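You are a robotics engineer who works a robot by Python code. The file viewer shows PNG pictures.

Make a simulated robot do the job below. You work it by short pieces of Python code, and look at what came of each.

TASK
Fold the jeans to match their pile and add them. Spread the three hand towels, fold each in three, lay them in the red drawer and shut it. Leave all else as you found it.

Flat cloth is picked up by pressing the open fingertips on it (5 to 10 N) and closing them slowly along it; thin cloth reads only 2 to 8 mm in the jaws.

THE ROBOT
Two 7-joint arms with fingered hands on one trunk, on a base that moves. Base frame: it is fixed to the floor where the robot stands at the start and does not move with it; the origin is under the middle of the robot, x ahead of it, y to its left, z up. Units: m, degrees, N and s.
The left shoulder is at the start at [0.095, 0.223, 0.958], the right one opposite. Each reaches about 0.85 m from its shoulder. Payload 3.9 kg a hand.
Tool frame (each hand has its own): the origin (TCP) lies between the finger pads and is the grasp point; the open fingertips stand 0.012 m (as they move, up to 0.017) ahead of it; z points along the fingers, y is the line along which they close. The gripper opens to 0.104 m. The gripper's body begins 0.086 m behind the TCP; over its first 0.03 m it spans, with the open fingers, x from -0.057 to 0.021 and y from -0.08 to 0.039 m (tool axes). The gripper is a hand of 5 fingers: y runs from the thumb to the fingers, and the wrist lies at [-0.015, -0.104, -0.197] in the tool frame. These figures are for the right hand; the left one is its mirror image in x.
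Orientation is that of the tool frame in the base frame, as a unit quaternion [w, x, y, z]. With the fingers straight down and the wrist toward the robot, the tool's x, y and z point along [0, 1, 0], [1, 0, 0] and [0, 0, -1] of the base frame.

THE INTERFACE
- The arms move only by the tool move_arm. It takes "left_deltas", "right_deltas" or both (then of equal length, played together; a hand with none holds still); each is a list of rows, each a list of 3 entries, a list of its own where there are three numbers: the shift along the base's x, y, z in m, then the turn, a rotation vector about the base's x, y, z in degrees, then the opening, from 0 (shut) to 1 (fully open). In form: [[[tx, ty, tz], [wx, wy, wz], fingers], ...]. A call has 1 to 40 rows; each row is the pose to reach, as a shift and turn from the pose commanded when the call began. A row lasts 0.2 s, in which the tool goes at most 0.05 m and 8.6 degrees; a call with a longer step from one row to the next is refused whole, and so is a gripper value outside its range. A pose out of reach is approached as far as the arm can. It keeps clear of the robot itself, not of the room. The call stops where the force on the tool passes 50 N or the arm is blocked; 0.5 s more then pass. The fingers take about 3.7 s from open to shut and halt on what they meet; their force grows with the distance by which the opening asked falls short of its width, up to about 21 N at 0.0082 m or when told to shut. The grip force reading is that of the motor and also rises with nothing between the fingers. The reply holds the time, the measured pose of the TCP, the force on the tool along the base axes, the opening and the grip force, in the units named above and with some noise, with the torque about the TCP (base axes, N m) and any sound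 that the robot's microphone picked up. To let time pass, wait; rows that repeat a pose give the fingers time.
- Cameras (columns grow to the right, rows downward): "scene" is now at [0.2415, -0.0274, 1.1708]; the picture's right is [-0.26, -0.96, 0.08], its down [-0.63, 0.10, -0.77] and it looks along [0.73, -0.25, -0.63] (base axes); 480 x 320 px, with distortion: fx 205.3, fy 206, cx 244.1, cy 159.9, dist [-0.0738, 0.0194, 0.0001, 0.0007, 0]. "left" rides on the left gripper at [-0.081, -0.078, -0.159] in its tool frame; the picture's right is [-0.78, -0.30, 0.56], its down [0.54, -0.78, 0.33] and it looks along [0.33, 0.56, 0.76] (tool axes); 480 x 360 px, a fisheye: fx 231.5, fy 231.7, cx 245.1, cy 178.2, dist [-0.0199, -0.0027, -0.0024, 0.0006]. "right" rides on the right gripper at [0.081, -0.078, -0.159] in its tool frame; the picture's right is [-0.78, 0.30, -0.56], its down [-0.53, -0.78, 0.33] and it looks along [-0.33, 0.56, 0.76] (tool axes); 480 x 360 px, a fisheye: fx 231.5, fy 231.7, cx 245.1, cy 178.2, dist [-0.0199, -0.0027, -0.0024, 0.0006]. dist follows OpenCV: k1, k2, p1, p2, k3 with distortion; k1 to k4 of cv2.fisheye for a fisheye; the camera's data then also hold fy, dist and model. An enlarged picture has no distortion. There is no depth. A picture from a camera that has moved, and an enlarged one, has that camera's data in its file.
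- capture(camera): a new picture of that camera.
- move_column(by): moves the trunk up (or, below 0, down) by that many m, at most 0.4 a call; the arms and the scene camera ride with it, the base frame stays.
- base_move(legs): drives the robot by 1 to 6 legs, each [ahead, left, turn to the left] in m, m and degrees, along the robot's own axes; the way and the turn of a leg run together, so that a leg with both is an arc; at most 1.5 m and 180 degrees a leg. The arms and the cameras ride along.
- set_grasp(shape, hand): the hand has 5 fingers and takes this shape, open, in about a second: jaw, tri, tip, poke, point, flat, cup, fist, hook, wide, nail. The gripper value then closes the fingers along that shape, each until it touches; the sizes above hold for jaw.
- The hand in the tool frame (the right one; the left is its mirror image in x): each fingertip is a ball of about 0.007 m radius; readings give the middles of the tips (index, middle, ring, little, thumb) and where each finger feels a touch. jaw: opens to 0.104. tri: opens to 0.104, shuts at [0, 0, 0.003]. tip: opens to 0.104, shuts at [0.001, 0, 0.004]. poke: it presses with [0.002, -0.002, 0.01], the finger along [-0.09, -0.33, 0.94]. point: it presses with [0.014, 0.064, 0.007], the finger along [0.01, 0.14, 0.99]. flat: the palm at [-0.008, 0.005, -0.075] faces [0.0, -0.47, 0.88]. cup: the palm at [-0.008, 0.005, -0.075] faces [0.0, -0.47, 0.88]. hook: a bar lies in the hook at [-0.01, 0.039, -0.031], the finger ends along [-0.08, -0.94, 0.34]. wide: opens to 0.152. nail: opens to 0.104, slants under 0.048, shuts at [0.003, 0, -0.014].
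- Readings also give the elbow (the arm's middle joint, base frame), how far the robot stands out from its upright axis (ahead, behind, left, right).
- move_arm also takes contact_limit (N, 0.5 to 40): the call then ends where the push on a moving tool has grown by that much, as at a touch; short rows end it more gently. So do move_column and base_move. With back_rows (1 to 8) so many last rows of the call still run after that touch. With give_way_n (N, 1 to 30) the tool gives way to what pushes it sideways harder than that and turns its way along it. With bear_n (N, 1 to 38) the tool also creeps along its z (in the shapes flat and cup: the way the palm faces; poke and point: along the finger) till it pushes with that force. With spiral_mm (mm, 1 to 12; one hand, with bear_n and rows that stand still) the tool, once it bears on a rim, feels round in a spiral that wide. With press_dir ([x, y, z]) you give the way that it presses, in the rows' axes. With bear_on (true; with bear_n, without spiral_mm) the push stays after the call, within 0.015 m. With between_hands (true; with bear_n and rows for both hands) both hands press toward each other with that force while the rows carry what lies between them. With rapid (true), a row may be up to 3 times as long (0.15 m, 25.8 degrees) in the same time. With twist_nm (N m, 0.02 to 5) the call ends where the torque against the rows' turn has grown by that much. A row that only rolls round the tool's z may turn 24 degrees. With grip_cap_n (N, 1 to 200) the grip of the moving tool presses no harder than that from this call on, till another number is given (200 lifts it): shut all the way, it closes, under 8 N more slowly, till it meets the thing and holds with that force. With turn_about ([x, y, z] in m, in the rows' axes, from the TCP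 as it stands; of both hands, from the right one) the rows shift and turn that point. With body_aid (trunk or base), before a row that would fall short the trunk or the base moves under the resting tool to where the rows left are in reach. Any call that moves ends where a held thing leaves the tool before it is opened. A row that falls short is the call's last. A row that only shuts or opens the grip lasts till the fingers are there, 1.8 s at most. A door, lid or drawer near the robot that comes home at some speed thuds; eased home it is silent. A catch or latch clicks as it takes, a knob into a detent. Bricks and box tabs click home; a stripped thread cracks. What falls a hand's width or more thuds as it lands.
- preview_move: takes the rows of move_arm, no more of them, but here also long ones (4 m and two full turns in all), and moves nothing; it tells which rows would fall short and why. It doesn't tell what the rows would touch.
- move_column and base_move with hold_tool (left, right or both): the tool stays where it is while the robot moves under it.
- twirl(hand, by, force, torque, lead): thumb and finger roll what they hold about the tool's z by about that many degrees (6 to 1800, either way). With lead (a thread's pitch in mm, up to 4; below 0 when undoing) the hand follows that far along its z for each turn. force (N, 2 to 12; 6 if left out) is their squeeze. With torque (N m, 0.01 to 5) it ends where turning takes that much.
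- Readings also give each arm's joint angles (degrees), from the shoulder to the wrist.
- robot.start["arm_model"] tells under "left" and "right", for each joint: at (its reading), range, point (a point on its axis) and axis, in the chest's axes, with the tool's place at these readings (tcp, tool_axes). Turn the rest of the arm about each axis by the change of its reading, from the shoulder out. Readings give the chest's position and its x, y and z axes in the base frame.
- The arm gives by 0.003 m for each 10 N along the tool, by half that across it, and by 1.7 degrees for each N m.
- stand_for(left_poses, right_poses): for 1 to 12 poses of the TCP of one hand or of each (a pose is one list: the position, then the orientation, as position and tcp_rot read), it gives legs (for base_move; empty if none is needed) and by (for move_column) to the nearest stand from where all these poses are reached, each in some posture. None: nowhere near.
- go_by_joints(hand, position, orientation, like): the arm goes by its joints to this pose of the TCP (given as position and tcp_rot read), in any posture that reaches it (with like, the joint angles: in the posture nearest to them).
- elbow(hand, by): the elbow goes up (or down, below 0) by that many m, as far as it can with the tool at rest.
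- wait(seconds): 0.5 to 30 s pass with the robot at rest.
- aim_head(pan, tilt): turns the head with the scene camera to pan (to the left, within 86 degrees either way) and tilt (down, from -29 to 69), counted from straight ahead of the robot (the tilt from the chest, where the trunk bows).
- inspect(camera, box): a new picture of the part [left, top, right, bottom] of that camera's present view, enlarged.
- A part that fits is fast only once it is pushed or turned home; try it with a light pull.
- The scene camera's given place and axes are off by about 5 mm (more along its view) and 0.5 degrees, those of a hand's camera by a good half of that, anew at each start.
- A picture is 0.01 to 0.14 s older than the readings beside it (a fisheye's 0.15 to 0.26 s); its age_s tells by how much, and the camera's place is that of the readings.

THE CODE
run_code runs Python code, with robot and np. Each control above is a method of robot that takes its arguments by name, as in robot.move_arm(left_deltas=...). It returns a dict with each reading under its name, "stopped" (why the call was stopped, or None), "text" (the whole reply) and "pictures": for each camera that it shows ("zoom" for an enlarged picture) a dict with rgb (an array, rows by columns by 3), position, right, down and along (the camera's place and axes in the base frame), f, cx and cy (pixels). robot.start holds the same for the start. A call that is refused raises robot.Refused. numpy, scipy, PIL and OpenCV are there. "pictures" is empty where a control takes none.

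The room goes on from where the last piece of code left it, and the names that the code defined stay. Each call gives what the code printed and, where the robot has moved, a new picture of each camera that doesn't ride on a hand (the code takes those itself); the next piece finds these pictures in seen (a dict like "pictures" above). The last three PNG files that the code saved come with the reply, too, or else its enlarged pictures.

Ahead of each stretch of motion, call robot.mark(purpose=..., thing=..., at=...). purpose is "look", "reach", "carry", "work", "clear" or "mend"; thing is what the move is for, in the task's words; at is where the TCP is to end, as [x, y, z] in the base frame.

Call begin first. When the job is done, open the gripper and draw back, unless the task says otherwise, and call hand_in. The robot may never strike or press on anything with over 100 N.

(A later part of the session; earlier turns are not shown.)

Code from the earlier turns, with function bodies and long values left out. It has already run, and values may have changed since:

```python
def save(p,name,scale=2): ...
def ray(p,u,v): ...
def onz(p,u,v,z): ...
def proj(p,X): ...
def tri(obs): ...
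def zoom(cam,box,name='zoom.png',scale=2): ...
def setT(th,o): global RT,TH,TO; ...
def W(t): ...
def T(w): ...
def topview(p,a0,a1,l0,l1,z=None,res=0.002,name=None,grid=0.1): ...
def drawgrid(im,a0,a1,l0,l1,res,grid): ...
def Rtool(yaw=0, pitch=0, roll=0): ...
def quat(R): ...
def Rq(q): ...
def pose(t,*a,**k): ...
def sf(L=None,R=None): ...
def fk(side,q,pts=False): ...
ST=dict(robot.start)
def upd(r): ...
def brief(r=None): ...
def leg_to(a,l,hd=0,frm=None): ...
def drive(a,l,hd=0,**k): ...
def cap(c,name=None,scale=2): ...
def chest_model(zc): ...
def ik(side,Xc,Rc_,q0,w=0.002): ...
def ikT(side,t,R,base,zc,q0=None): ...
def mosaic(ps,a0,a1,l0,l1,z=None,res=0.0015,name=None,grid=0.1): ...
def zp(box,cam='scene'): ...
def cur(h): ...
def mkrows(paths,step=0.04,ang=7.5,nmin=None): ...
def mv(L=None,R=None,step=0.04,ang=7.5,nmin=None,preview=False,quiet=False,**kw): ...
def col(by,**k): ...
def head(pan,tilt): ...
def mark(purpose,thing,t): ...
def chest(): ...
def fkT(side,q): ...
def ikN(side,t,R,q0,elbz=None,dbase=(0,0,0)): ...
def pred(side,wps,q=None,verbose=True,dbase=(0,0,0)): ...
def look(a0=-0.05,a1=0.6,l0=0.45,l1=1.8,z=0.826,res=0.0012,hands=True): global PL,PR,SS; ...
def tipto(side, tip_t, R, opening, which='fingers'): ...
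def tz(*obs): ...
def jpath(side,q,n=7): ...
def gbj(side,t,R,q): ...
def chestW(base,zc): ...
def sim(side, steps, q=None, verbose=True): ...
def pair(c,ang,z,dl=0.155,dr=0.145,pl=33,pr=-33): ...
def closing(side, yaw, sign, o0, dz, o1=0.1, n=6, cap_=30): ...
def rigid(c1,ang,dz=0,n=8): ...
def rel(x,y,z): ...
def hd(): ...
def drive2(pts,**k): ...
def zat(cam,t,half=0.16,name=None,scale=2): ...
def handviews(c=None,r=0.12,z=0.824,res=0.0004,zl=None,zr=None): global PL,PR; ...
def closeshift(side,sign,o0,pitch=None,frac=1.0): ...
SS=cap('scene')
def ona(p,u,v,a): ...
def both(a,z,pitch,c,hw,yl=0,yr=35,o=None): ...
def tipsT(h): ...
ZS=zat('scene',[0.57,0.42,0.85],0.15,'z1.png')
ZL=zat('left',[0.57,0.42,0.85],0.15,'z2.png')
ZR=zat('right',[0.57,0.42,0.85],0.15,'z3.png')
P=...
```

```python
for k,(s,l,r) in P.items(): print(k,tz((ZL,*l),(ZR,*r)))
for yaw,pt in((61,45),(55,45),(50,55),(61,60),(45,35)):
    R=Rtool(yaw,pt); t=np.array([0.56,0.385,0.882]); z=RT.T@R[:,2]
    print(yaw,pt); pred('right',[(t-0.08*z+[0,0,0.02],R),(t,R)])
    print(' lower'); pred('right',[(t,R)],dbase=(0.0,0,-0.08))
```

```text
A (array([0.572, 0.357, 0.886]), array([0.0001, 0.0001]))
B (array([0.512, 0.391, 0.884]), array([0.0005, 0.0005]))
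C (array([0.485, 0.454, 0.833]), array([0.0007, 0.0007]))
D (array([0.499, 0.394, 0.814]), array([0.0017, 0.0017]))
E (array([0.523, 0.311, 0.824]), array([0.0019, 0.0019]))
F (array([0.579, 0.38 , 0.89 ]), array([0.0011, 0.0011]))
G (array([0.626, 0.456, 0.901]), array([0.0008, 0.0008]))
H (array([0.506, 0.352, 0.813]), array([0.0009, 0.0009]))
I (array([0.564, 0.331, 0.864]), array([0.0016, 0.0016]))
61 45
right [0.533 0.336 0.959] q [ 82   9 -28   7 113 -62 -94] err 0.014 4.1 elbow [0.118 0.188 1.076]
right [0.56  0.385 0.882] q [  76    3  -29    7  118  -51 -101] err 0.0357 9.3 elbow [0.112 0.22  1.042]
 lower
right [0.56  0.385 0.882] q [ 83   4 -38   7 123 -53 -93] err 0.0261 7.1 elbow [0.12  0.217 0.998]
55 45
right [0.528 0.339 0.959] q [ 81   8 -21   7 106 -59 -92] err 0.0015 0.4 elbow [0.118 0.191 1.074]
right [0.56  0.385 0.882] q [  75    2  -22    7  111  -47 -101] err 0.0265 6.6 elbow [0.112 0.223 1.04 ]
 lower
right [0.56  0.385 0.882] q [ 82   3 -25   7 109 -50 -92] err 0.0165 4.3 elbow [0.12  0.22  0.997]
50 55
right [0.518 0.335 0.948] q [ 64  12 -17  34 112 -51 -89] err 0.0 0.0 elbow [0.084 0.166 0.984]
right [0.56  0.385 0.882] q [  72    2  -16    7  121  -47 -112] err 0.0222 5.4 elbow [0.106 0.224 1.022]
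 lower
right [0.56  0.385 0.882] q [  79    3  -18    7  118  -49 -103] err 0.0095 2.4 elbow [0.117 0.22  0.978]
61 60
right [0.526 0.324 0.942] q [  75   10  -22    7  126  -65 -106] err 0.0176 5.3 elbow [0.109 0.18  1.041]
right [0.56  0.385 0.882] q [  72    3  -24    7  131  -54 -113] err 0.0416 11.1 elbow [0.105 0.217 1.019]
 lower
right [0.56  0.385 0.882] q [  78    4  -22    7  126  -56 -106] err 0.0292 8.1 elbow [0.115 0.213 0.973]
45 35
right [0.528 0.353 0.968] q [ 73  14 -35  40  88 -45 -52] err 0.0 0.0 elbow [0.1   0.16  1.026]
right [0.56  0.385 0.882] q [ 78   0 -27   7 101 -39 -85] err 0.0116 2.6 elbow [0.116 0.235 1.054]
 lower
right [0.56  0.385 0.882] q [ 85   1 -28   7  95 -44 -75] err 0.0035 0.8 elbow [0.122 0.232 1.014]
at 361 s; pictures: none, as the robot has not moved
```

```python
print(T(SS['position']), ST['chest position'], [k for k in ST])
print('bottom ray',T(onz(SS,244,319,0.71)), 'handle', T(onz(SS,252,268,0.71)), T(onz(SS,252,268,0.73)))
t=np.array([0.56,0.382,0.882])
for base in ((-0.235,0.45,12),(-0.235,0.45,20),(-0.21,0.45,0),(-0.21,0.45,8),(-0.22,0.48,10)):
  for zc in (1.13,1.05):
    R=Rtool(52,42); z=RT.T@R[:,2]
    print(base,zc,end=' '); sim('right',[(t,R,base,zc)])
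```

```text
[-0.1239  0.4504  1.3296] [0.3461, -0.0999, 1.1309] ['stopped', 'text', 'time', 'left_position', 'left_tcp_rot', 'left_force', 'left_torque', 'left_width', 'left_gripper_force', 'left_shape', 'left_fingertips', 'left_joint angles', 'left_elbow', 'right_position', 'right_tcp_rot', 'right_force', 'right_torque', 'right_width', 'right_gripper_force', 'right_shape', 'right_fingertips', 'right_joint angles', 'right_elbow', 'trunk travel left (down, up)', 'robot x, y, heading', 'stands out', 'chest position', 'chest axes', 'head pan, tilt', 'pictures', 'arm_model', "left joints allow a turn about the tool's z of", "right joints allow a turn about the tool's z of", 'left_mean force', 'right_mean force', 'left_touch', 'right_touch', 'stopped in leg 1']
bottom ray [-0.1376  0.4512  0.71  ] handle [-0.0217  0.4287  0.71  ] [-0.025   0.4294  0.73  ]
(-0.235, 0.45, 12) 1.13 right [0.56  0.382 0.882] q [ 66  20 -22  27 107 -48 -85] err 0.000 0.0 elb [0.14 0.2  1.  ] wr [0.44 0.21 0.96]
(-0.235, 0.45, 12) 1.05 right [0.56  0.382 0.882] q [ 67  29 -25  55  96 -46 -57] err 0.000 0.0 elb [0.15 0.15 0.9 ] wr [0.44 0.21 0.96]
(-0.235, 0.45, 20) 1.13 right [0.56  0.382 0.882] q [ 54  33 -21  46 108 -44 -75] err 0.000 0.0 elb [0.14 0.17 0.96] wr [0.44 0.21 0.96]
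(-0.235, 0.45, 20) 1.05 right [0.56  0.382 0.882] q [ 58  42 -21  66  99 -43 -52] err 0.000 0.0 elb [0.16 0.13 0.89] wr [0.44 0.21 0.96]
(-0.21, 0.45, 0) 1.13 right [0.56  0.382 0.882] q [ 76   3 -24   7 110 -49 -97] err 0.006 1.5 elb [0.14 0.22 1.04] wr [0.43 0.21 0.96]
(-0.21, 0.45, 0) 1.05 right [0.56  0.382 0.882] q [ 73  14 -30  46  95 -47 -62] err 0.000 0.0 elb [0.15 0.16 0.91] wr [0.44 0.21 0.96]
(-0.21, 0.45, 8) 1.13 right [0.56  0.382 0.882] q [ 62  18 -24  35 105 -46 -79] err 0.000 0.0 elb [0.14 0.18 0.98] wr [0.44 0.21 0.96]
(-0.21, 0.45, 8) 1.05 right [0.56  0.382 0.882] q [ 66  27 -28  60  95 -44 -53] err 0.000 0.0 elb [0.16 0.14 0.89] wr [0.44 0.21 0.96]
(-0.22, 0.48, 10) 1.13 right [0.56  0.382 0.882] q [ 63  21 -22  32 107 -50 -83] err 0.000 0.0 elb [0.14 0.2  0.98] wr [0.44 0.21 0.96]
(-0.22, 0.48, 10) 1.05 right [0.56  0.382 0.882] q [ 66  30 -24  58  98 -48 -57] err 0.000 0.0 elb [0.15 0.16 0.89] wr [0.44 0.21 0.96]
at 361 s; pictures: none, as the robot has not moved
```

```python
Rg=Rtool(52,42); tg=np.array([0.558,0.383,0.886]); zg=RT.T@Rg[:,2]; dirg=np.array([np.cos(np.radians(52)),np.sin(np.radians(52)),0])
mark('reach','brown towel corner',tg)
drive(-0.185,0.45,3)
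pre=tg-0.045*dirg+[0,0,0.035]
wp=[((cur('right')[0]+pre)/2+[0,-0.02,0.02],Rtool(28,27),0.5),(pre,Rg,0.45)]
pred('right',wp+[(tg,Rg)])
mv(R=wp,preview=True)
```

```text
t=362.2 stop=None
 left T=[0.26  0.658 1.049] z=[ 0.17  0.01 -0.99] y=[0.98 0.05 0.17] F=[-0.2 -0.  -0.1] w=0.0720 g=0.1 elbowT=[0.05 0.92 1.07] q=[77, 46, -48, 130, 52, -104, 62]
 right T=[0.278 0.289 1.048] z=[ 0.17  0.03 -0.99] y=[0.98 0.13 0.17] F=[ 0.4 -0.3 -0.6] w=0.0621 g=0.0 elbowT=[0.09 0.01 1.06] q=[73, 48, -43, 130, 54, -101, 56]
 base T=[-0.186  0.45 ] hd=3.3 chest=[-0.191  0.452  1.131] trunk=[-0.246, 0.145]
right [0.404 0.298 1.005] q [ 60  51 -43 110  50 -54  26] err 0.0 0.0 elbow [ 0.057 -0.004  1.018]
right [0.53  0.348 0.921] q [ 58  24 -30  57 102 -45 -63] err 0.0 0.0 elbow [0.117 0.12  0.96 ]
right [0.558 0.383 0.886] q [ 62  15 -29  40 104 -45 -76] err 0.0 0.0 elbow [0.14  0.173 0.971]
8 rows: every row is in reach
right fingertips at the last pose, as now bent (base frame): [[1.095, -0.345, 0.945], [1.106, -0.358, 0.945], [1.115, -0.372, 0.948], [1.119, -0.388, 0.958], [1.054, -0.386, 0.894]]
at 362 s; pictures: scene
```

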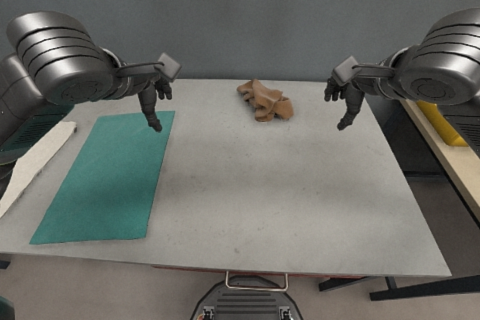

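```python
mv(R=wp)
print(np.round(tipsT('right'),3))
ZS=zat('scene',[0.55,0.38,0.88],0.11,'z1.png'); ZL=zat('left',[0.55,0.38,0.88],0.11,'z2.png'); ZR=zat('right',[0.555,0.37,0.885],0.065,'z3.png')
```

```text
t=364.3 stop=None
 left T=[0.258 0.658 1.05 ] z=[ 0.17  0.01 -0.99] y=[0.98 0.05 0.17] F=[0.4 0.2 0.4] w=0.0720 g=0.2 elbowT=[0.05 0.92 1.08] q=[78, 46, -48, 130, 52, -104, 62]
 right T=[0.529 0.347 0.922] z=[ 0.41  0.53 -0.74] y=[0.45 0.59 0.67] F=[ 0.1 -0.5 -0.2] w=0.0471 g=0.1 elbowT=[0.12 0.11 0.97] q=[58, 27, -36, 58, 108, -41, -64]
 base T=[-0.186  0.45 ] hd=3.3 chest=[-0.192  0.453  1.131] trunk=[-0.246, 0.145]
 right joints allow a turn about the tool's z of: [10.0, -40.0]
[[0.539 0.37  0.939]
 [0.553 0.361 0.94 ]
 [0.566 0.349 0.942]
 [0.573 0.334 0.953]
 [0.515 0.331 0.899]]
at 364 s; pictures: scene, z1.png, z2.png, z3.png
```

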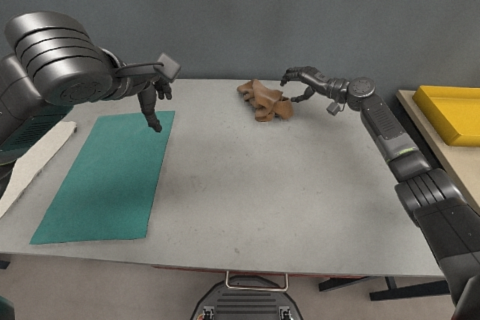

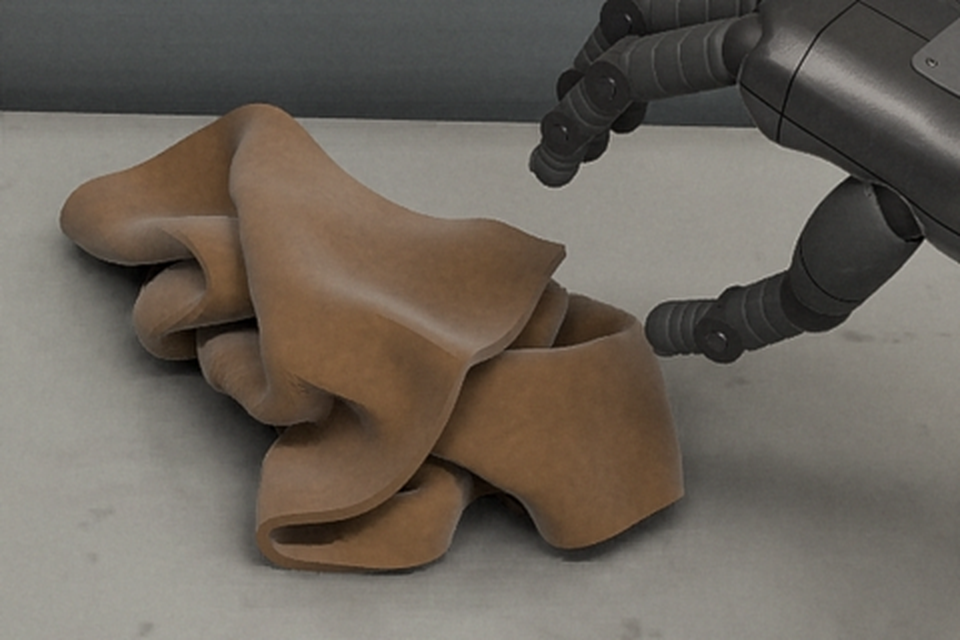

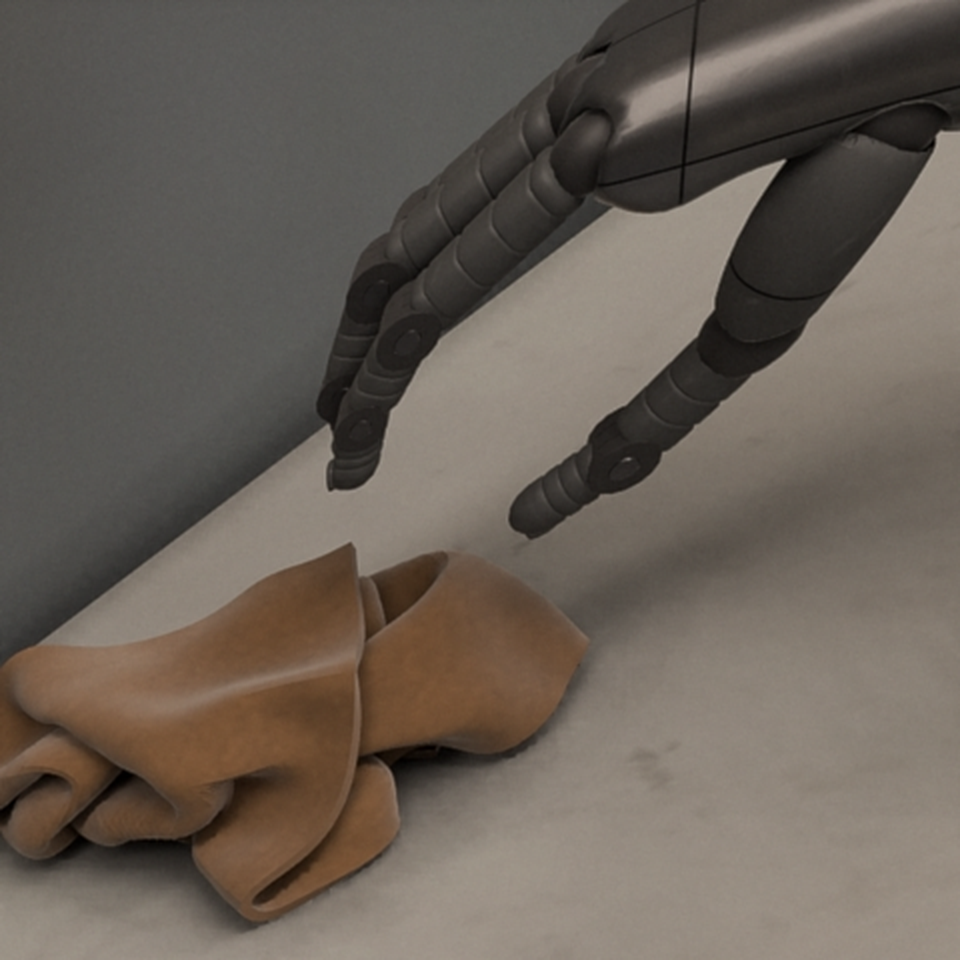

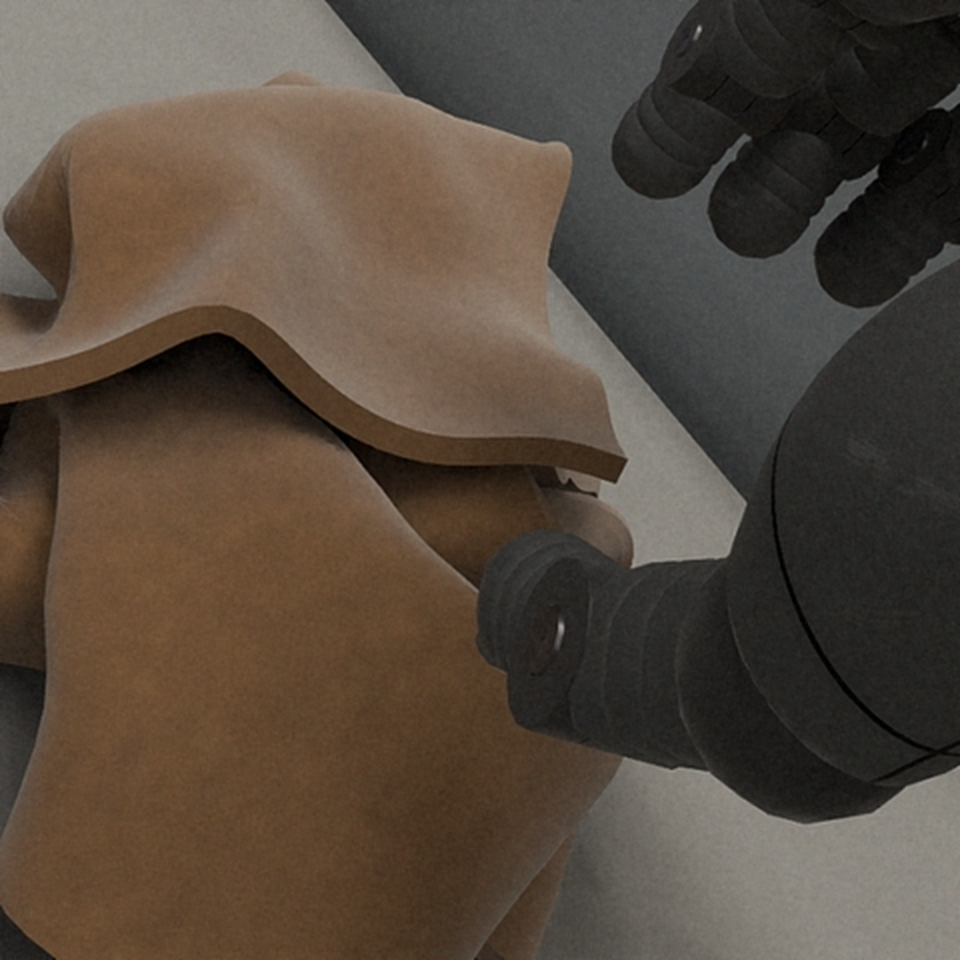

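```python
A_=tz((ZL,352,544),(ZR,627,460)); B_=tz((ZL,358,668),(ZR,222,308)); print(A_,B_, tz((ZS,565,246),(ZL,352,544),(ZR,627,460)))
A_=A_[0];B_=B_[0]
def rayT(p,u,v):
    d=p['along']+ (u/2-p['cx'])/p['f']*np.array(p['right'])+(v/2-p['cy'])/p['f']*np.array(p['down']); d=RT.T@d
    return T(p['position']),d/np.linalg.norm(d)
def onplane(p,u,v,P0,n):
    o,d=rayT(p,u,v); return o+d*((np.array(P0)-o)@n)/(d@n)
u_=(B_-A_); u_[2]=0; u_/=np.linalg.norm(u_); n_=np.array([u_[1],-u_[0],0]); print(u_,n_)
for uv in ((550,438),(480,437),(420,432),(360,410),(300,360)):
    q=onplane(ZR,*uv,A_,n_); print(uv,q.round(3),round((q-A_)@u_,3))
for uv in ((340,440),(410,520),(480,595)):
    q=onplane(ZR,*uv,A_,n_); print('ridge',uv,q.round(3),round((q-A_)@u_,3))
print('fold under A',tz((ZS,555,282),(ZL,365,578),(ZR,545,490)))
# ridge by epipolar with left cam
for uvl in ((368,640),(400,618),(430,588)):
    best=min(((tz((ZL,*uvl),(ZR,340+s*140,440+s*155))[1].sum(),s) for s in np.linspace(-0.3,1.8,43)))
    s=best[1]; q=tz((ZL,*uvl),(ZR,340+s*140,440+s*155))[0]; print('ridge',best,q,round((q-A_)@u_,3),round((q-A_)@n_,3))
```

```text
(array([0.569, 0.358, 0.889]), array([0.0011, 0.0011])) (array([0.511, 0.392, 0.885]), array([0., 0.])) (array([0.57 , 0.356, 0.892]), array([0.0067, 0.0046, 0.0023]))
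[-0.8627  0.5057  0.    ] [0.5057 0.8627 0.    ]
(550, 438) [0.558 0.365 0.888] 0.013
(480, 437) [0.549 0.37  0.883] 0.023
(420, 432) [0.542 0.374 0.88 ] 0.031
(360, 410) [0.533 0.379 0.879] 0.041
(300, 360) [0.523 0.385 0.883] 0.053
ridge (340, 440) [0.534 0.379 0.874] 0.041
ridge (410, 520) [0.549 0.37  0.866] 0.023
ridge (480, 595) [0.565 0.36  0.858] 0.005
fold under A (array([0.56 , 0.359, 0.884]), array([0.0075, 0.0051, 0.0025]))
ridge (np.float64(0.0), np.float64(0.050000000000000044)) [0.533 0.376 0.874] 0.04 -0.003
ridge (np.float64(0.0), np.float64(0.25000000000000006)) [0.529 0.367 0.878] 0.039 -0.012
ridge (np.float64(0.0002), np.float64(0.8)) [0.536 0.353 0.876] 0.026 -0.021
at 364 s; pictures: none, as the robot has not moved
```

```python
def thumbat(u,n,z,R,o): 
    p=A_+u*u_+n*n_; p[2]=z-0.007
    return tipto('right',p,R,o,'thumb')
R1=Rtool(55,28)
wp=[(thumbat(0.018,-0.016,0.892,R1,0.45),R1,0.45),(thumbat(0.018,-0.010,0.875,R1,0.45),R1,0.45),(thumbat(0.018,0.002,0.876,R1,0.45),R1,0.45)]
pred('right',wp)
mv(R=wp,nmin=[4,3,3])
tp=tipsT('right'); print(np.round(tp,3),[ (round((t-A_)@u_,3),round((t-A_)@n_,3)) for t in tp])
ZS=zat('scene',[0.55,0.38,0.88],0.09,'z1.png'); ZL=zat('left',[0.55,0.38,0.88],0.09,'z2.png'); ZR=zat('right',[0.555,0.37,0.885],0.055,'z3.png')
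```

```text
right [0.56  0.375 0.909] q [ 75  16 -45  32 102 -51 -64] err 0.0 0.0 elbow [0.166 0.174 1.035]
right [0.564 0.38  0.892] q [ 75  13 -44  27 103 -51 -69] err 0.0 0.0 elbow [0.169 0.189 1.035]
right [0.57  0.39  0.893] q [ 78   9 -43  19 104 -51 -73] err 0.0 0.0 elbow [0.175 0.21  1.049]
t=367.6 stop=None
 left T=[0.258 0.658 1.049] z=[ 0.17  0.01 -0.99] y=[0.98 0.05 0.17] F=[-0.1 -0.2  0.1] w=0.0720 g=0.0 elbowT=[0.05 0.92 1.08] q=[77, 46, -48, 130, 52, -104, 62]
 right T=[0.57  0.391 0.894] z=[ 0.27  0.38 -0.88] y=[0.51 0.72 0.47] F=[-0.  -0.4 -0.3] w=0.0471 g=0.0 elbowT=[0.17 0.2  1.04] q=[76, 10, -43, 22, 102, -50, -69]
 base T=[-0.186  0.45 ] hd=3.3 chest=[-0.192  0.453  1.131] trunk=[-0.246, 0.145]
 right joints allow a turn about the tool's z of: [20.0, 0.0]
[[0.581 0.417 0.904]
 [0.595 0.408 0.905]
 [0.609 0.397 0.907]
 [0.619 0.385 0.92 ]
 [0.554 0.369 0.876]] [(np.float64(0.019), np.float64(0.057)), (np.float64(0.003), np.float64(0.057)), (np.float64(-0.015), np.float64(0.054)), (np.float64(-0.029), np.float64(0.048)), (np.float64(0.018), np.float64(0.002))]
at 368 s; pictures: scene, z1.png, z2.png, z3.png
```

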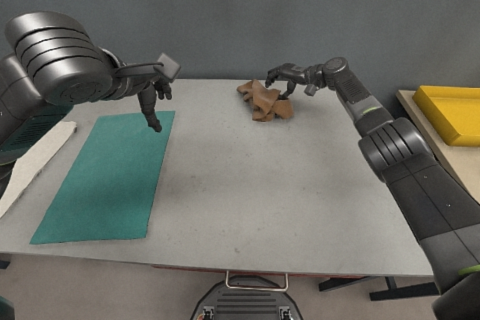

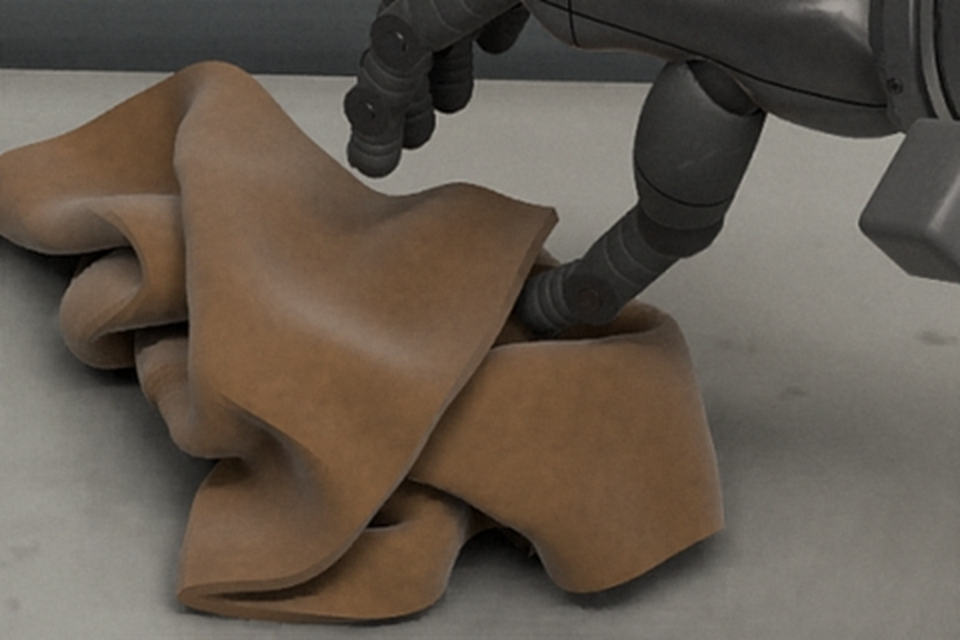

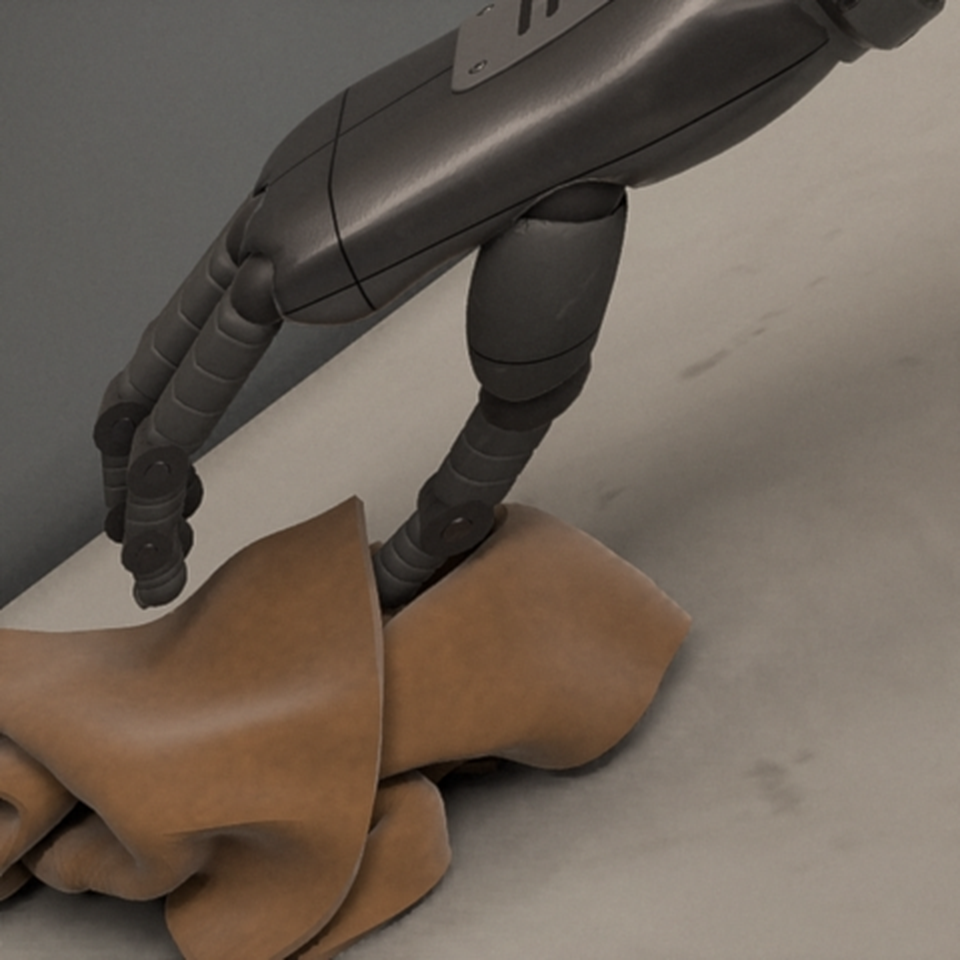

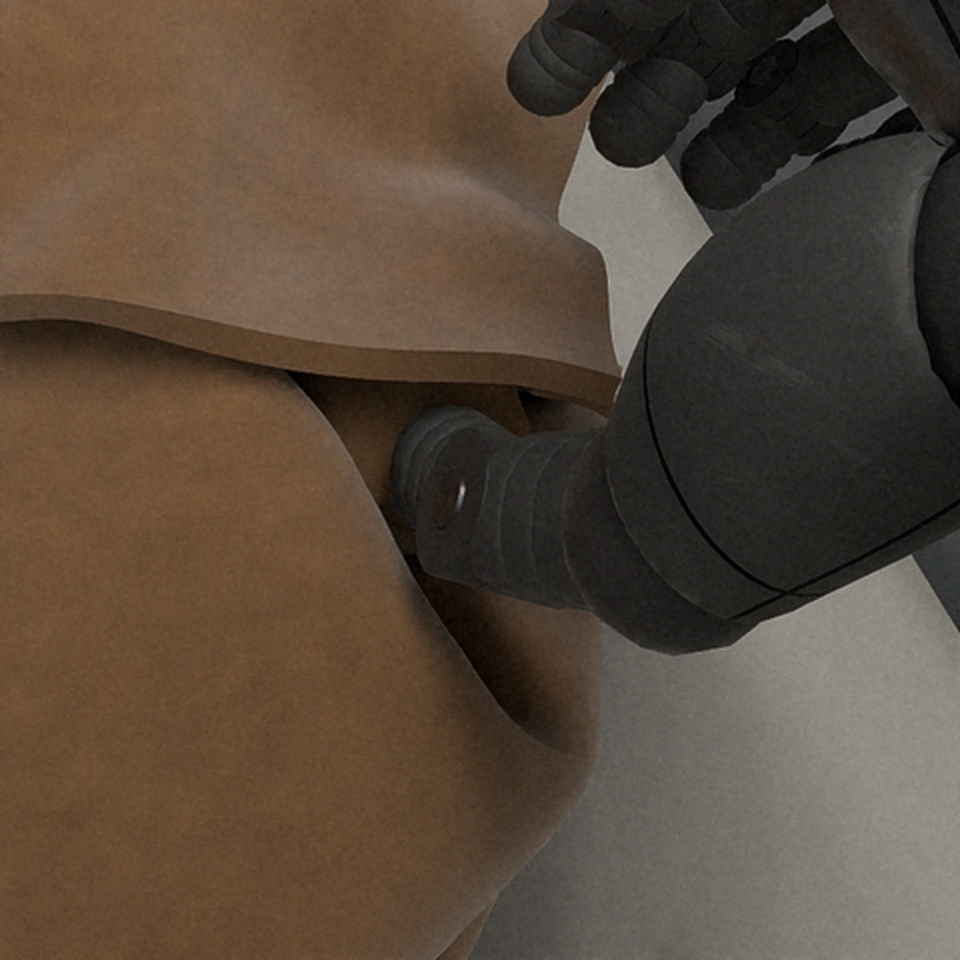

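```python
def un(q): return (round(float((q-A_)@u_),3),round(float((q-A_)@n_),3),round(float(q[2]),3))
def epi(p1,uv1,p2,poly):
    poly=np.array(poly,float); best=None
    for i in range(len(poly)-1):
        for s in np.linspace(0,1,15):
            uv=poly[i]+(poly[i+1]-poly[i])*s; X,e=tri([(p1,uv1[0]/2,uv1[1]/2),(p2,uv[0]/2,uv[1]/2)])
            if best is None or np.sum(e)<best[0]: best=(np.sum(e),T(X),uv)
    return best[1],round(best[0],4),best[2]
hemL=[(357,497),(366,540),(377,590),(382,640),(380,720)]
for uv in ((620,378),(560,362),(490,352),(420,350),(340,346),(250,330),(100,298)):
    q,e,uv2=epi(ZR,uv,ZL,hemL); print(uv,un(q),e,uv2)
print('A',un(tz((ZL,357,497),(ZS,555,210))[0]))
for uv in ((555,228),(603,255)):
    q,e,uv2=epi(ZR,uv,ZL,[(357,497),(300,522),(255,542),(200,595),(150,625)]); print('side',uv,un(q),e,uv2)
for p,nm in((ZL,'z2.png'),(ZR,'z3.png')):
    print([np.round(2*proj(p,W(t))[0]) for t in tp])
```

```text
(620, 378) (0.004, 0.009, 0.894) 0.001 [357. 497.]
(560, 362) (0.014, 0.008, 0.894) 0.0003 [360.8571 515.4286]
(490, 352) (0.023, 0.007, 0.891) 0.0002 [366.7857 543.5714]
(420, 350) (0.032, 0.005, 0.887) 0.0003 [373.0714 572.1429]
(340, 346) (0.041, 0.005, 0.882) 0.0003 [378.7857 607.8571]
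(250, 330) (0.052, 0.004, 0.879) 0.0004 [382. 640.]
(100, 298) (0.069, 0.006, 0.872) 0.0001 [380.4286 702.8571]
A (-0.017, 0.01, 0.885)
side (555, 228) (-0.001, 0.053, 0.879) 0.0 [196.4286 597.1429]
side (603, 255) (0.002, 0.035, 0.892) 0.0009 [255. 542.]
[array([163., 575.]), array([165., 539.]), array([176., 493.]), array([189., 418.]), array([390., 569.])]
[array([556.,  65.]), array([636., 110.]), array([726., 159.]), array([847., 172.]), array([456., 448.])]
at 368 s; pictures: none, as the robot has not moved
```

```python
R2=Rtool(53,36); R3=Rtool(51,46)
wp=[(thumbat(0.023,0.012,0.882,R2,0.45),R2,0.45),(thumbat(0.026,0.022,0.895,R3,0.40),R3,0.40)]
pred('right',wp+[(thumbat(0.026,0.022,0.895,R3,0.05),R3)])
mv(R=wp,nmin=[3,3])
tp=tipsT('right'); print([un(t) for t in tp])
ZS=zat('scene',[0.55,0.38,0.89],0.09,'z1.png'); ZL=zat('left',[0.55,0.38,0.89],0.09,'z2.png'); ZR=zat('right',[0.555,0.385,0.895],0.055,'z3.png')
```

```text
right [0.569 0.399 0.903] q [ 71  13 -39  32 105 -45 -71] err 0.0 0.0 elbow [0.161 0.187 1.012]
right [0.569 0.404 0.918] q [ 64  14 -32  39 110 -41 -78] err 0.0 0.0 elbow [0.146 0.18  0.982]
right [0.561 0.394 0.905] q [ 62  15 -31  42 110 -41 -78] err 0.0 0.0 elbow [0.138 0.171 0.97 ]
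t=369.3 stop=None
 left T=[0.258 0.658 1.049] z=[ 0.17  0.01 -0.99] y=[0.98 0.05 0.17] F=[-0.   0.1  0.2] w=0.0720 g=0.0 elbowT=[0.05 0.92 1.08] q=[77, 46, -48, 130, 52, -104, 62]
 right T=[0.569 0.404 0.917] z=[ 0.45  0.56 -0.7 ] y=[0.44 0.54 0.72] F=[-0.1 -0.2 -0.4] w=0.0422 g=0.1 elbowT=[0.14 0.18 0.98] q=[63, 14, -32, 41, 109, -40, -75]
 base T=[-0.186  0.45 ] hd=3.3 chest=[-0.192  0.453  1.131] trunk=[-0.246, 0.145]
 right joints allow a turn about the tool's z of: [10.0, -10.0]
[(0.025, 0.063, 0.935), (0.009, 0.06, 0.934), (-0.007, 0.055, 0.937), (-0.021, 0.045, 0.947), (0.027, 0.022, 0.894)]
at 369 s; pictures: scene, z1.png, z2.png, z3.png
```

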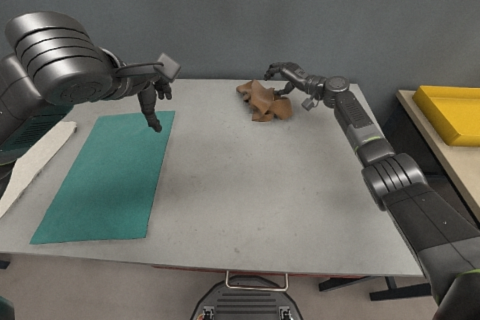

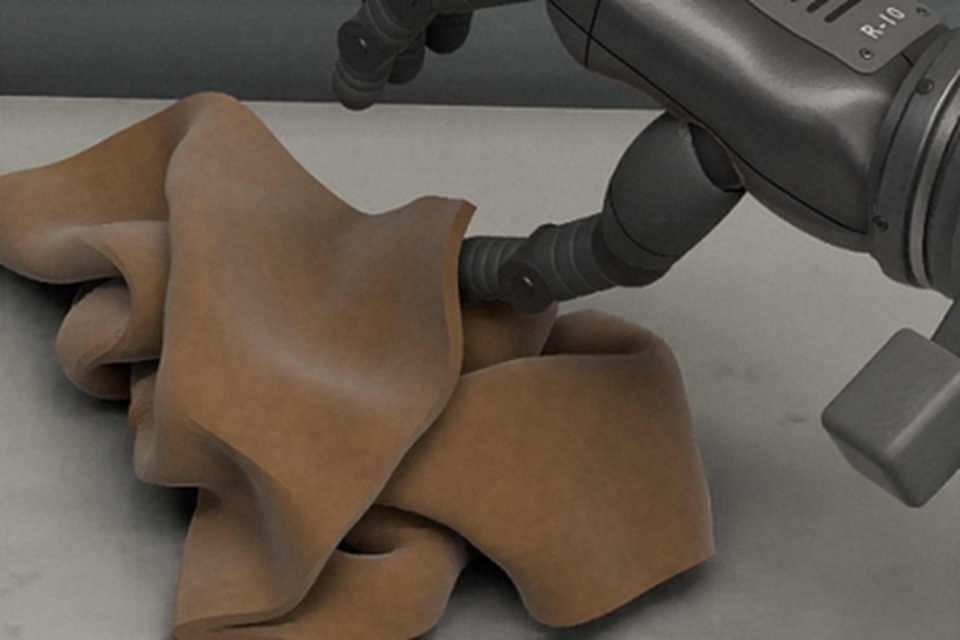

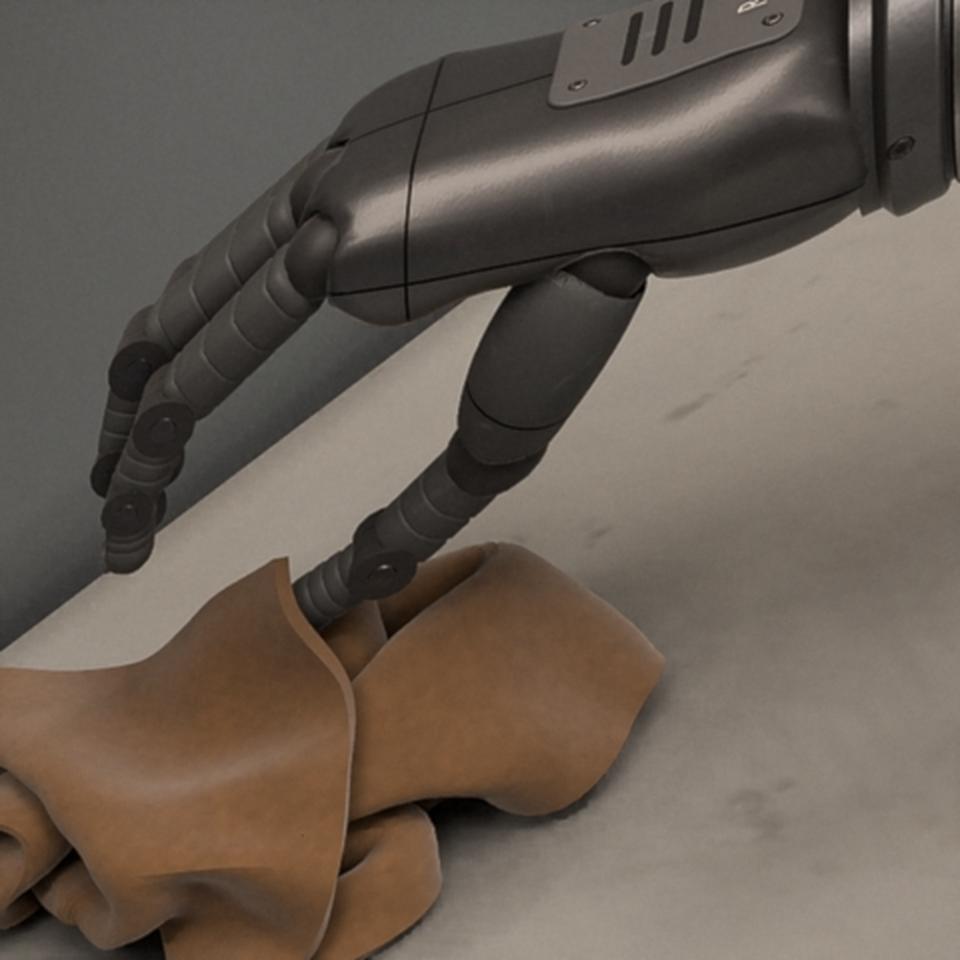

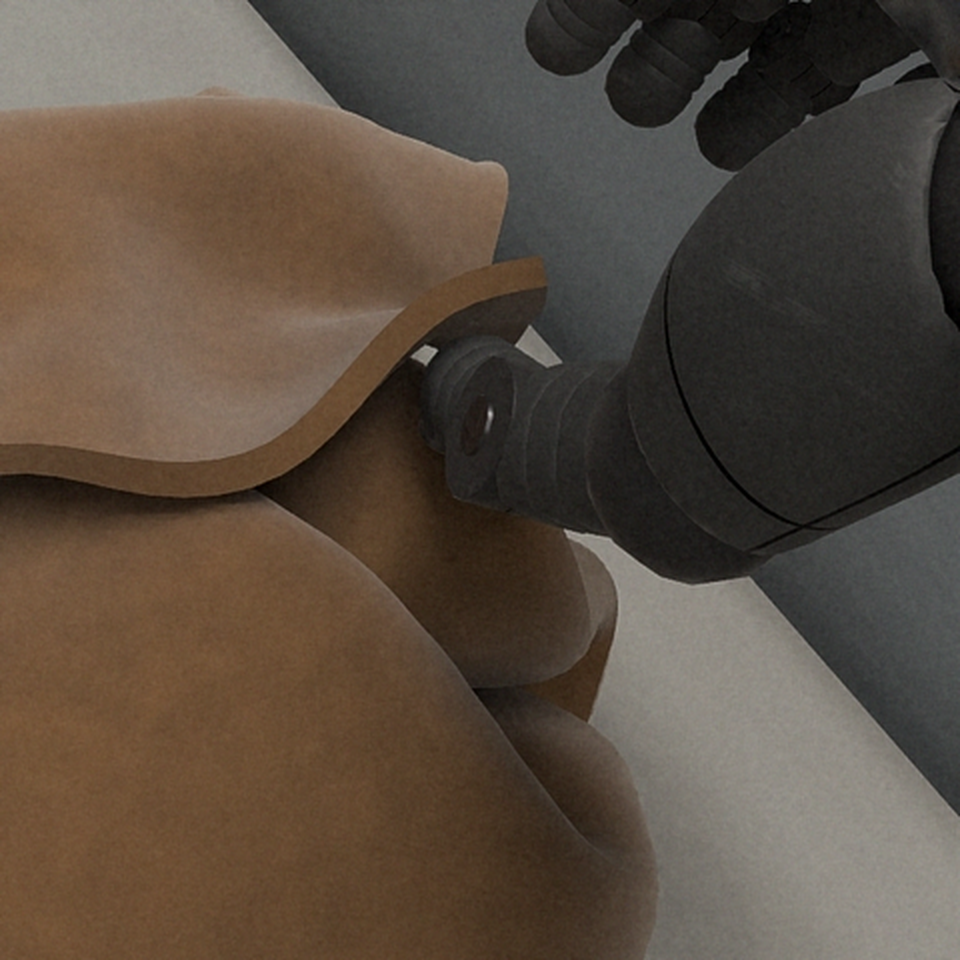

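```python
print('A',un(tz((ZL,275,561),(ZR,542,258))[0]),tz((ZL,275,561),(ZR,542,258)))
hemL=[(275,561),(276,590),(286,620),(325,662),(347,700),(349,760)]
for uv in ((490,266),(440,287),(400,318),(340,378),(280,437),(200,462)):
    q,e,uv2=epi(ZR,uv,ZL,hemL); print(uv,un(q),e,uv2)
wp=[(thumbat(0.033,0.033,0.890,R3,0.40),R3,0.40)]
pred('right',wp)
mv(R=wp,nmin=[3])
tp=tipsT('right'); print([un(t) for t in tp])
ZS=zat('scene',[0.55,0.39,0.89],0.09,'z1.png'); ZL=zat('left',[0.55,0.39,0.89],0.09,'z2.png'); ZR=zat('right',[0.555,0.395,0.895],0.055,'z3.png')
```

```text
A (0.027, 0.027, 0.911) (array([0.559, 0.395, 0.911]), array([0.0002, 0.0002]))
(490, 266) (0.033, 0.027, 0.907) 0.0 [275.8571 585.8571]
(440, 287) (0.038, 0.026, 0.901) 0.0002 [283.1429 611.4286]
(400, 318) (0.042, 0.024, 0.896) 0.0003 [294.3571 629.    ]
(340, 378) (0.047, 0.018, 0.888) 0.0 [319.4286 656.    ]
(280, 437) (0.051, 0.015, 0.879) 0.0001 [337.5714 683.7143]
(200, 462) (0.059, 0.013, 0.874) 0.0003 [347.4286 712.8571]
right [0.568 0.417 0.913] q [ 64  12 -32  39 110 -40 -78] err 0.0 0.0 elbow [0.147 0.189 0.98 ]
t=370.3 stop=None
 left T=[0.258 0.658 1.049] z=[ 0.17  0.01 -0.99] y=[0.98 0.05 0.17] F=[-0.  -0.3  0.4] w=0.0720 g=0.1 elbowT=[0.05 0.92 1.08] q=[77, 46, -48, 130, 52, -104, 62]
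 right T=[0.569 0.417 0.913] z=[ 0.45  0.56 -0.69] y=[0.43 0.54 0.72] F=[-0.2 -0.2 -0.2] w=0.0418 g=0.0 elbowT=[0.15 0.19 0.98] q=[63, 12, -31, 39, 109, -40, -77]
 base T=[-0.186  0.45 ] hd=3.3 chest=[-0.192  0.453  1.131] trunk=[-0.246, 0.145]
 right joints allow a turn about the tool's z of: [10.0, -10.0]
[(0.032, 0.074, 0.93), (0.016, 0.071, 0.93), (-0.001, 0.066, 0.933), (-0.015, 0.057, 0.943), (0.033, 0.034, 0.889)]
at 370 s; pictures: scene, z1.png, z2.png, z3.png
```

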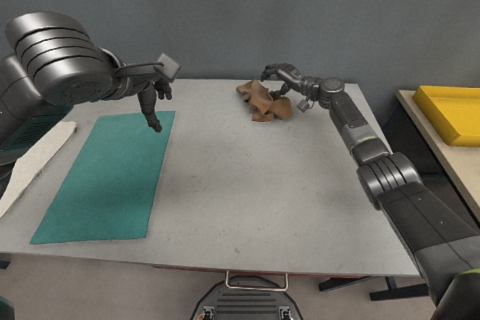

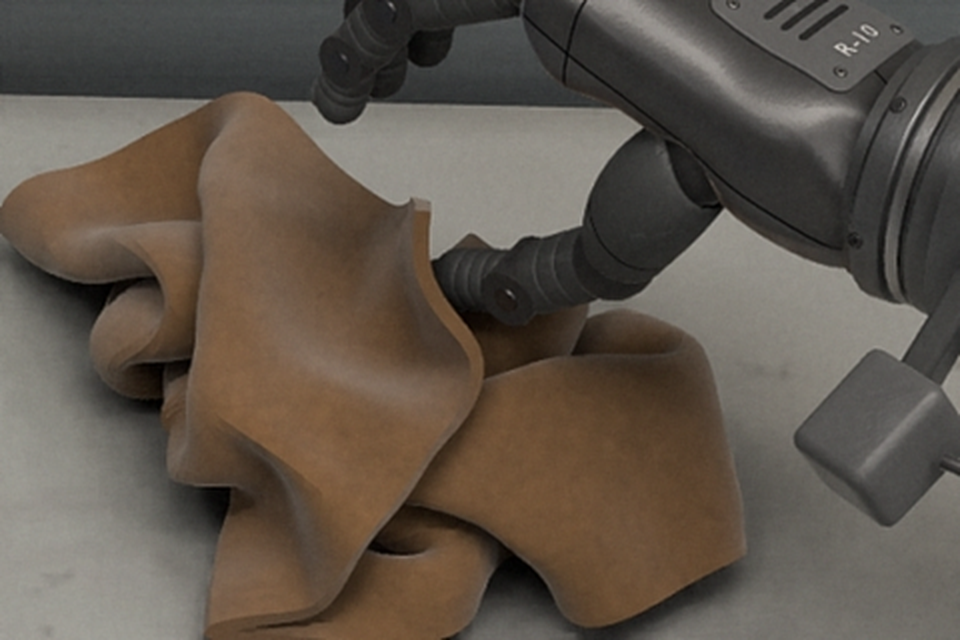

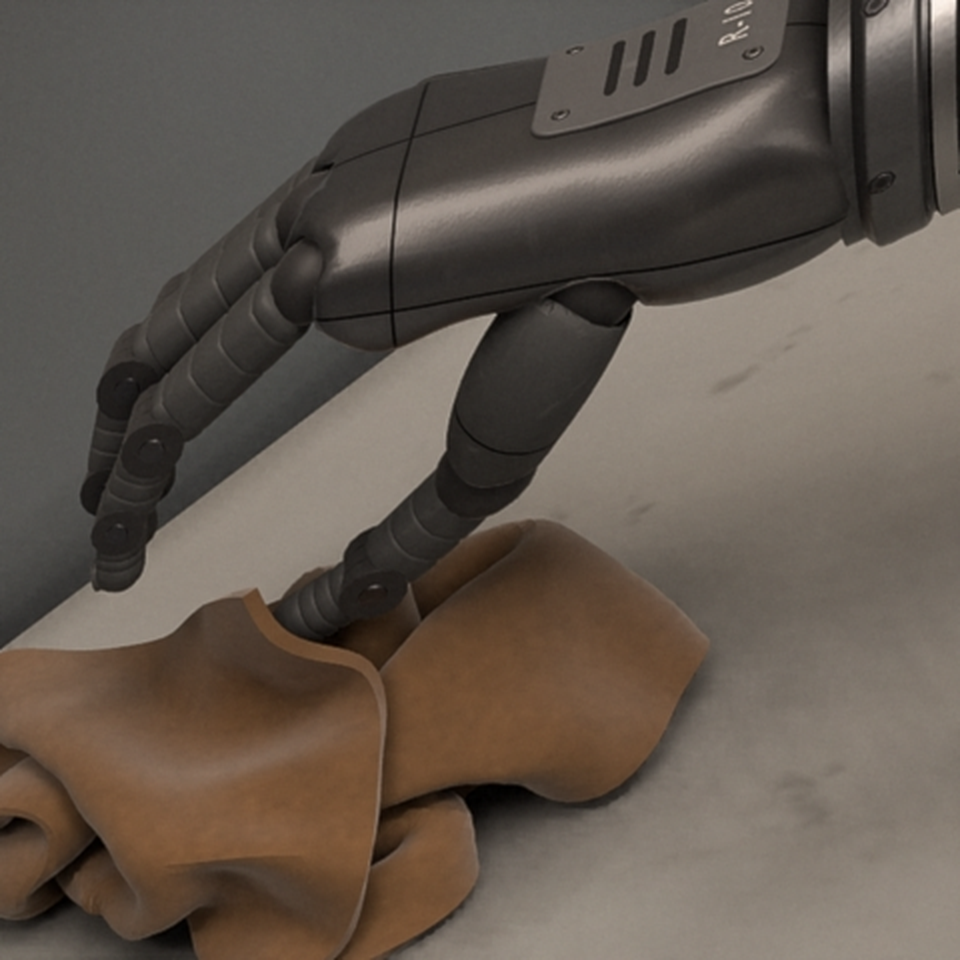

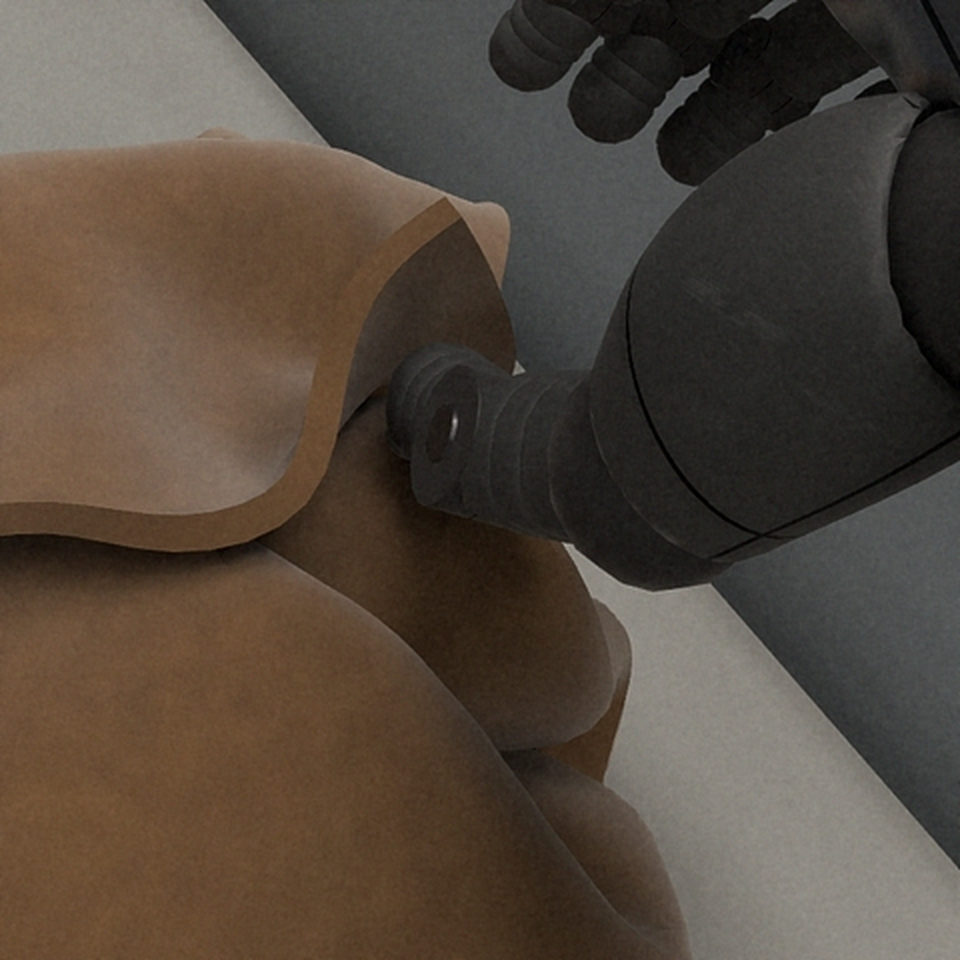

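```python
R4=Rtool(50,30)
wp=[(thumbat(0.034,0.034,0.890,R4,0.33),R4,0.33),(thumbat(0.034,0.034,0.890,R4,0.05),R4,0.03),(None,None,0.0)]
pred('right',wp[:2])
mv(R=wp,nmin=[4,6,1])
tp=tipsT('right'); print([un(t) for t in tp])
ZS=zat('scene',[0.55,0.39,0.89],0.09,'z1.png'); ZL=zat('left',[0.55,0.39,0.89],0.09,'z2.png'); ZR=zat('right',[0.555,0.395,0.895],0.055,'z3.png')
```

```text
right [0.57  0.42  0.905] q [ 73  12 -45  35  96 -42 -56] err 0.0 0.0 elbow [0.165 0.194 1.022]
right [0.562 0.41  0.898] q [ 70  15 -46  40  95 -41 -54] err 0.0 0.0 elbow [0.159 0.178 1.011]
t=373.2 stop=None
 left T=[0.258 0.658 1.049] z=[ 0.17  0.01 -0.99] y=[0.98 0.05 0.17] F=[-0.3 -0.2  0. ] w=0.0720 g=0.0 elbowT=[0.05 0.92 1.08] q=[77, 46, -48, 130, 52, -104, 62]
 right T=[0.562 0.411 0.898] z=[ 0.33  0.38 -0.86] y=[0.55 0.66 0.5 ] F=[ 0.1 -0.3 -0.2] w=0.0032 g=21.1 elbowT=[0.16 0.17 1.01] q=[70, 16, -49, 42, 98, -39, -53]
 base T=[-0.186  0.45 ] hd=3.3 chest=[-0.192  0.453  1.132] trunk=[-0.246, 0.145]
 right joints allow a turn about the tool's z of: [10.0, -10.0]
[(0.037, 0.051, 0.9), (0.021, 0.05, 0.899), (0.005, 0.041, 0.899), (-0.009, 0.033, 0.912), (0.034, 0.037, 0.893)]
at 373 s; pictures: scene, z1.png, z2.png, z3.png
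```

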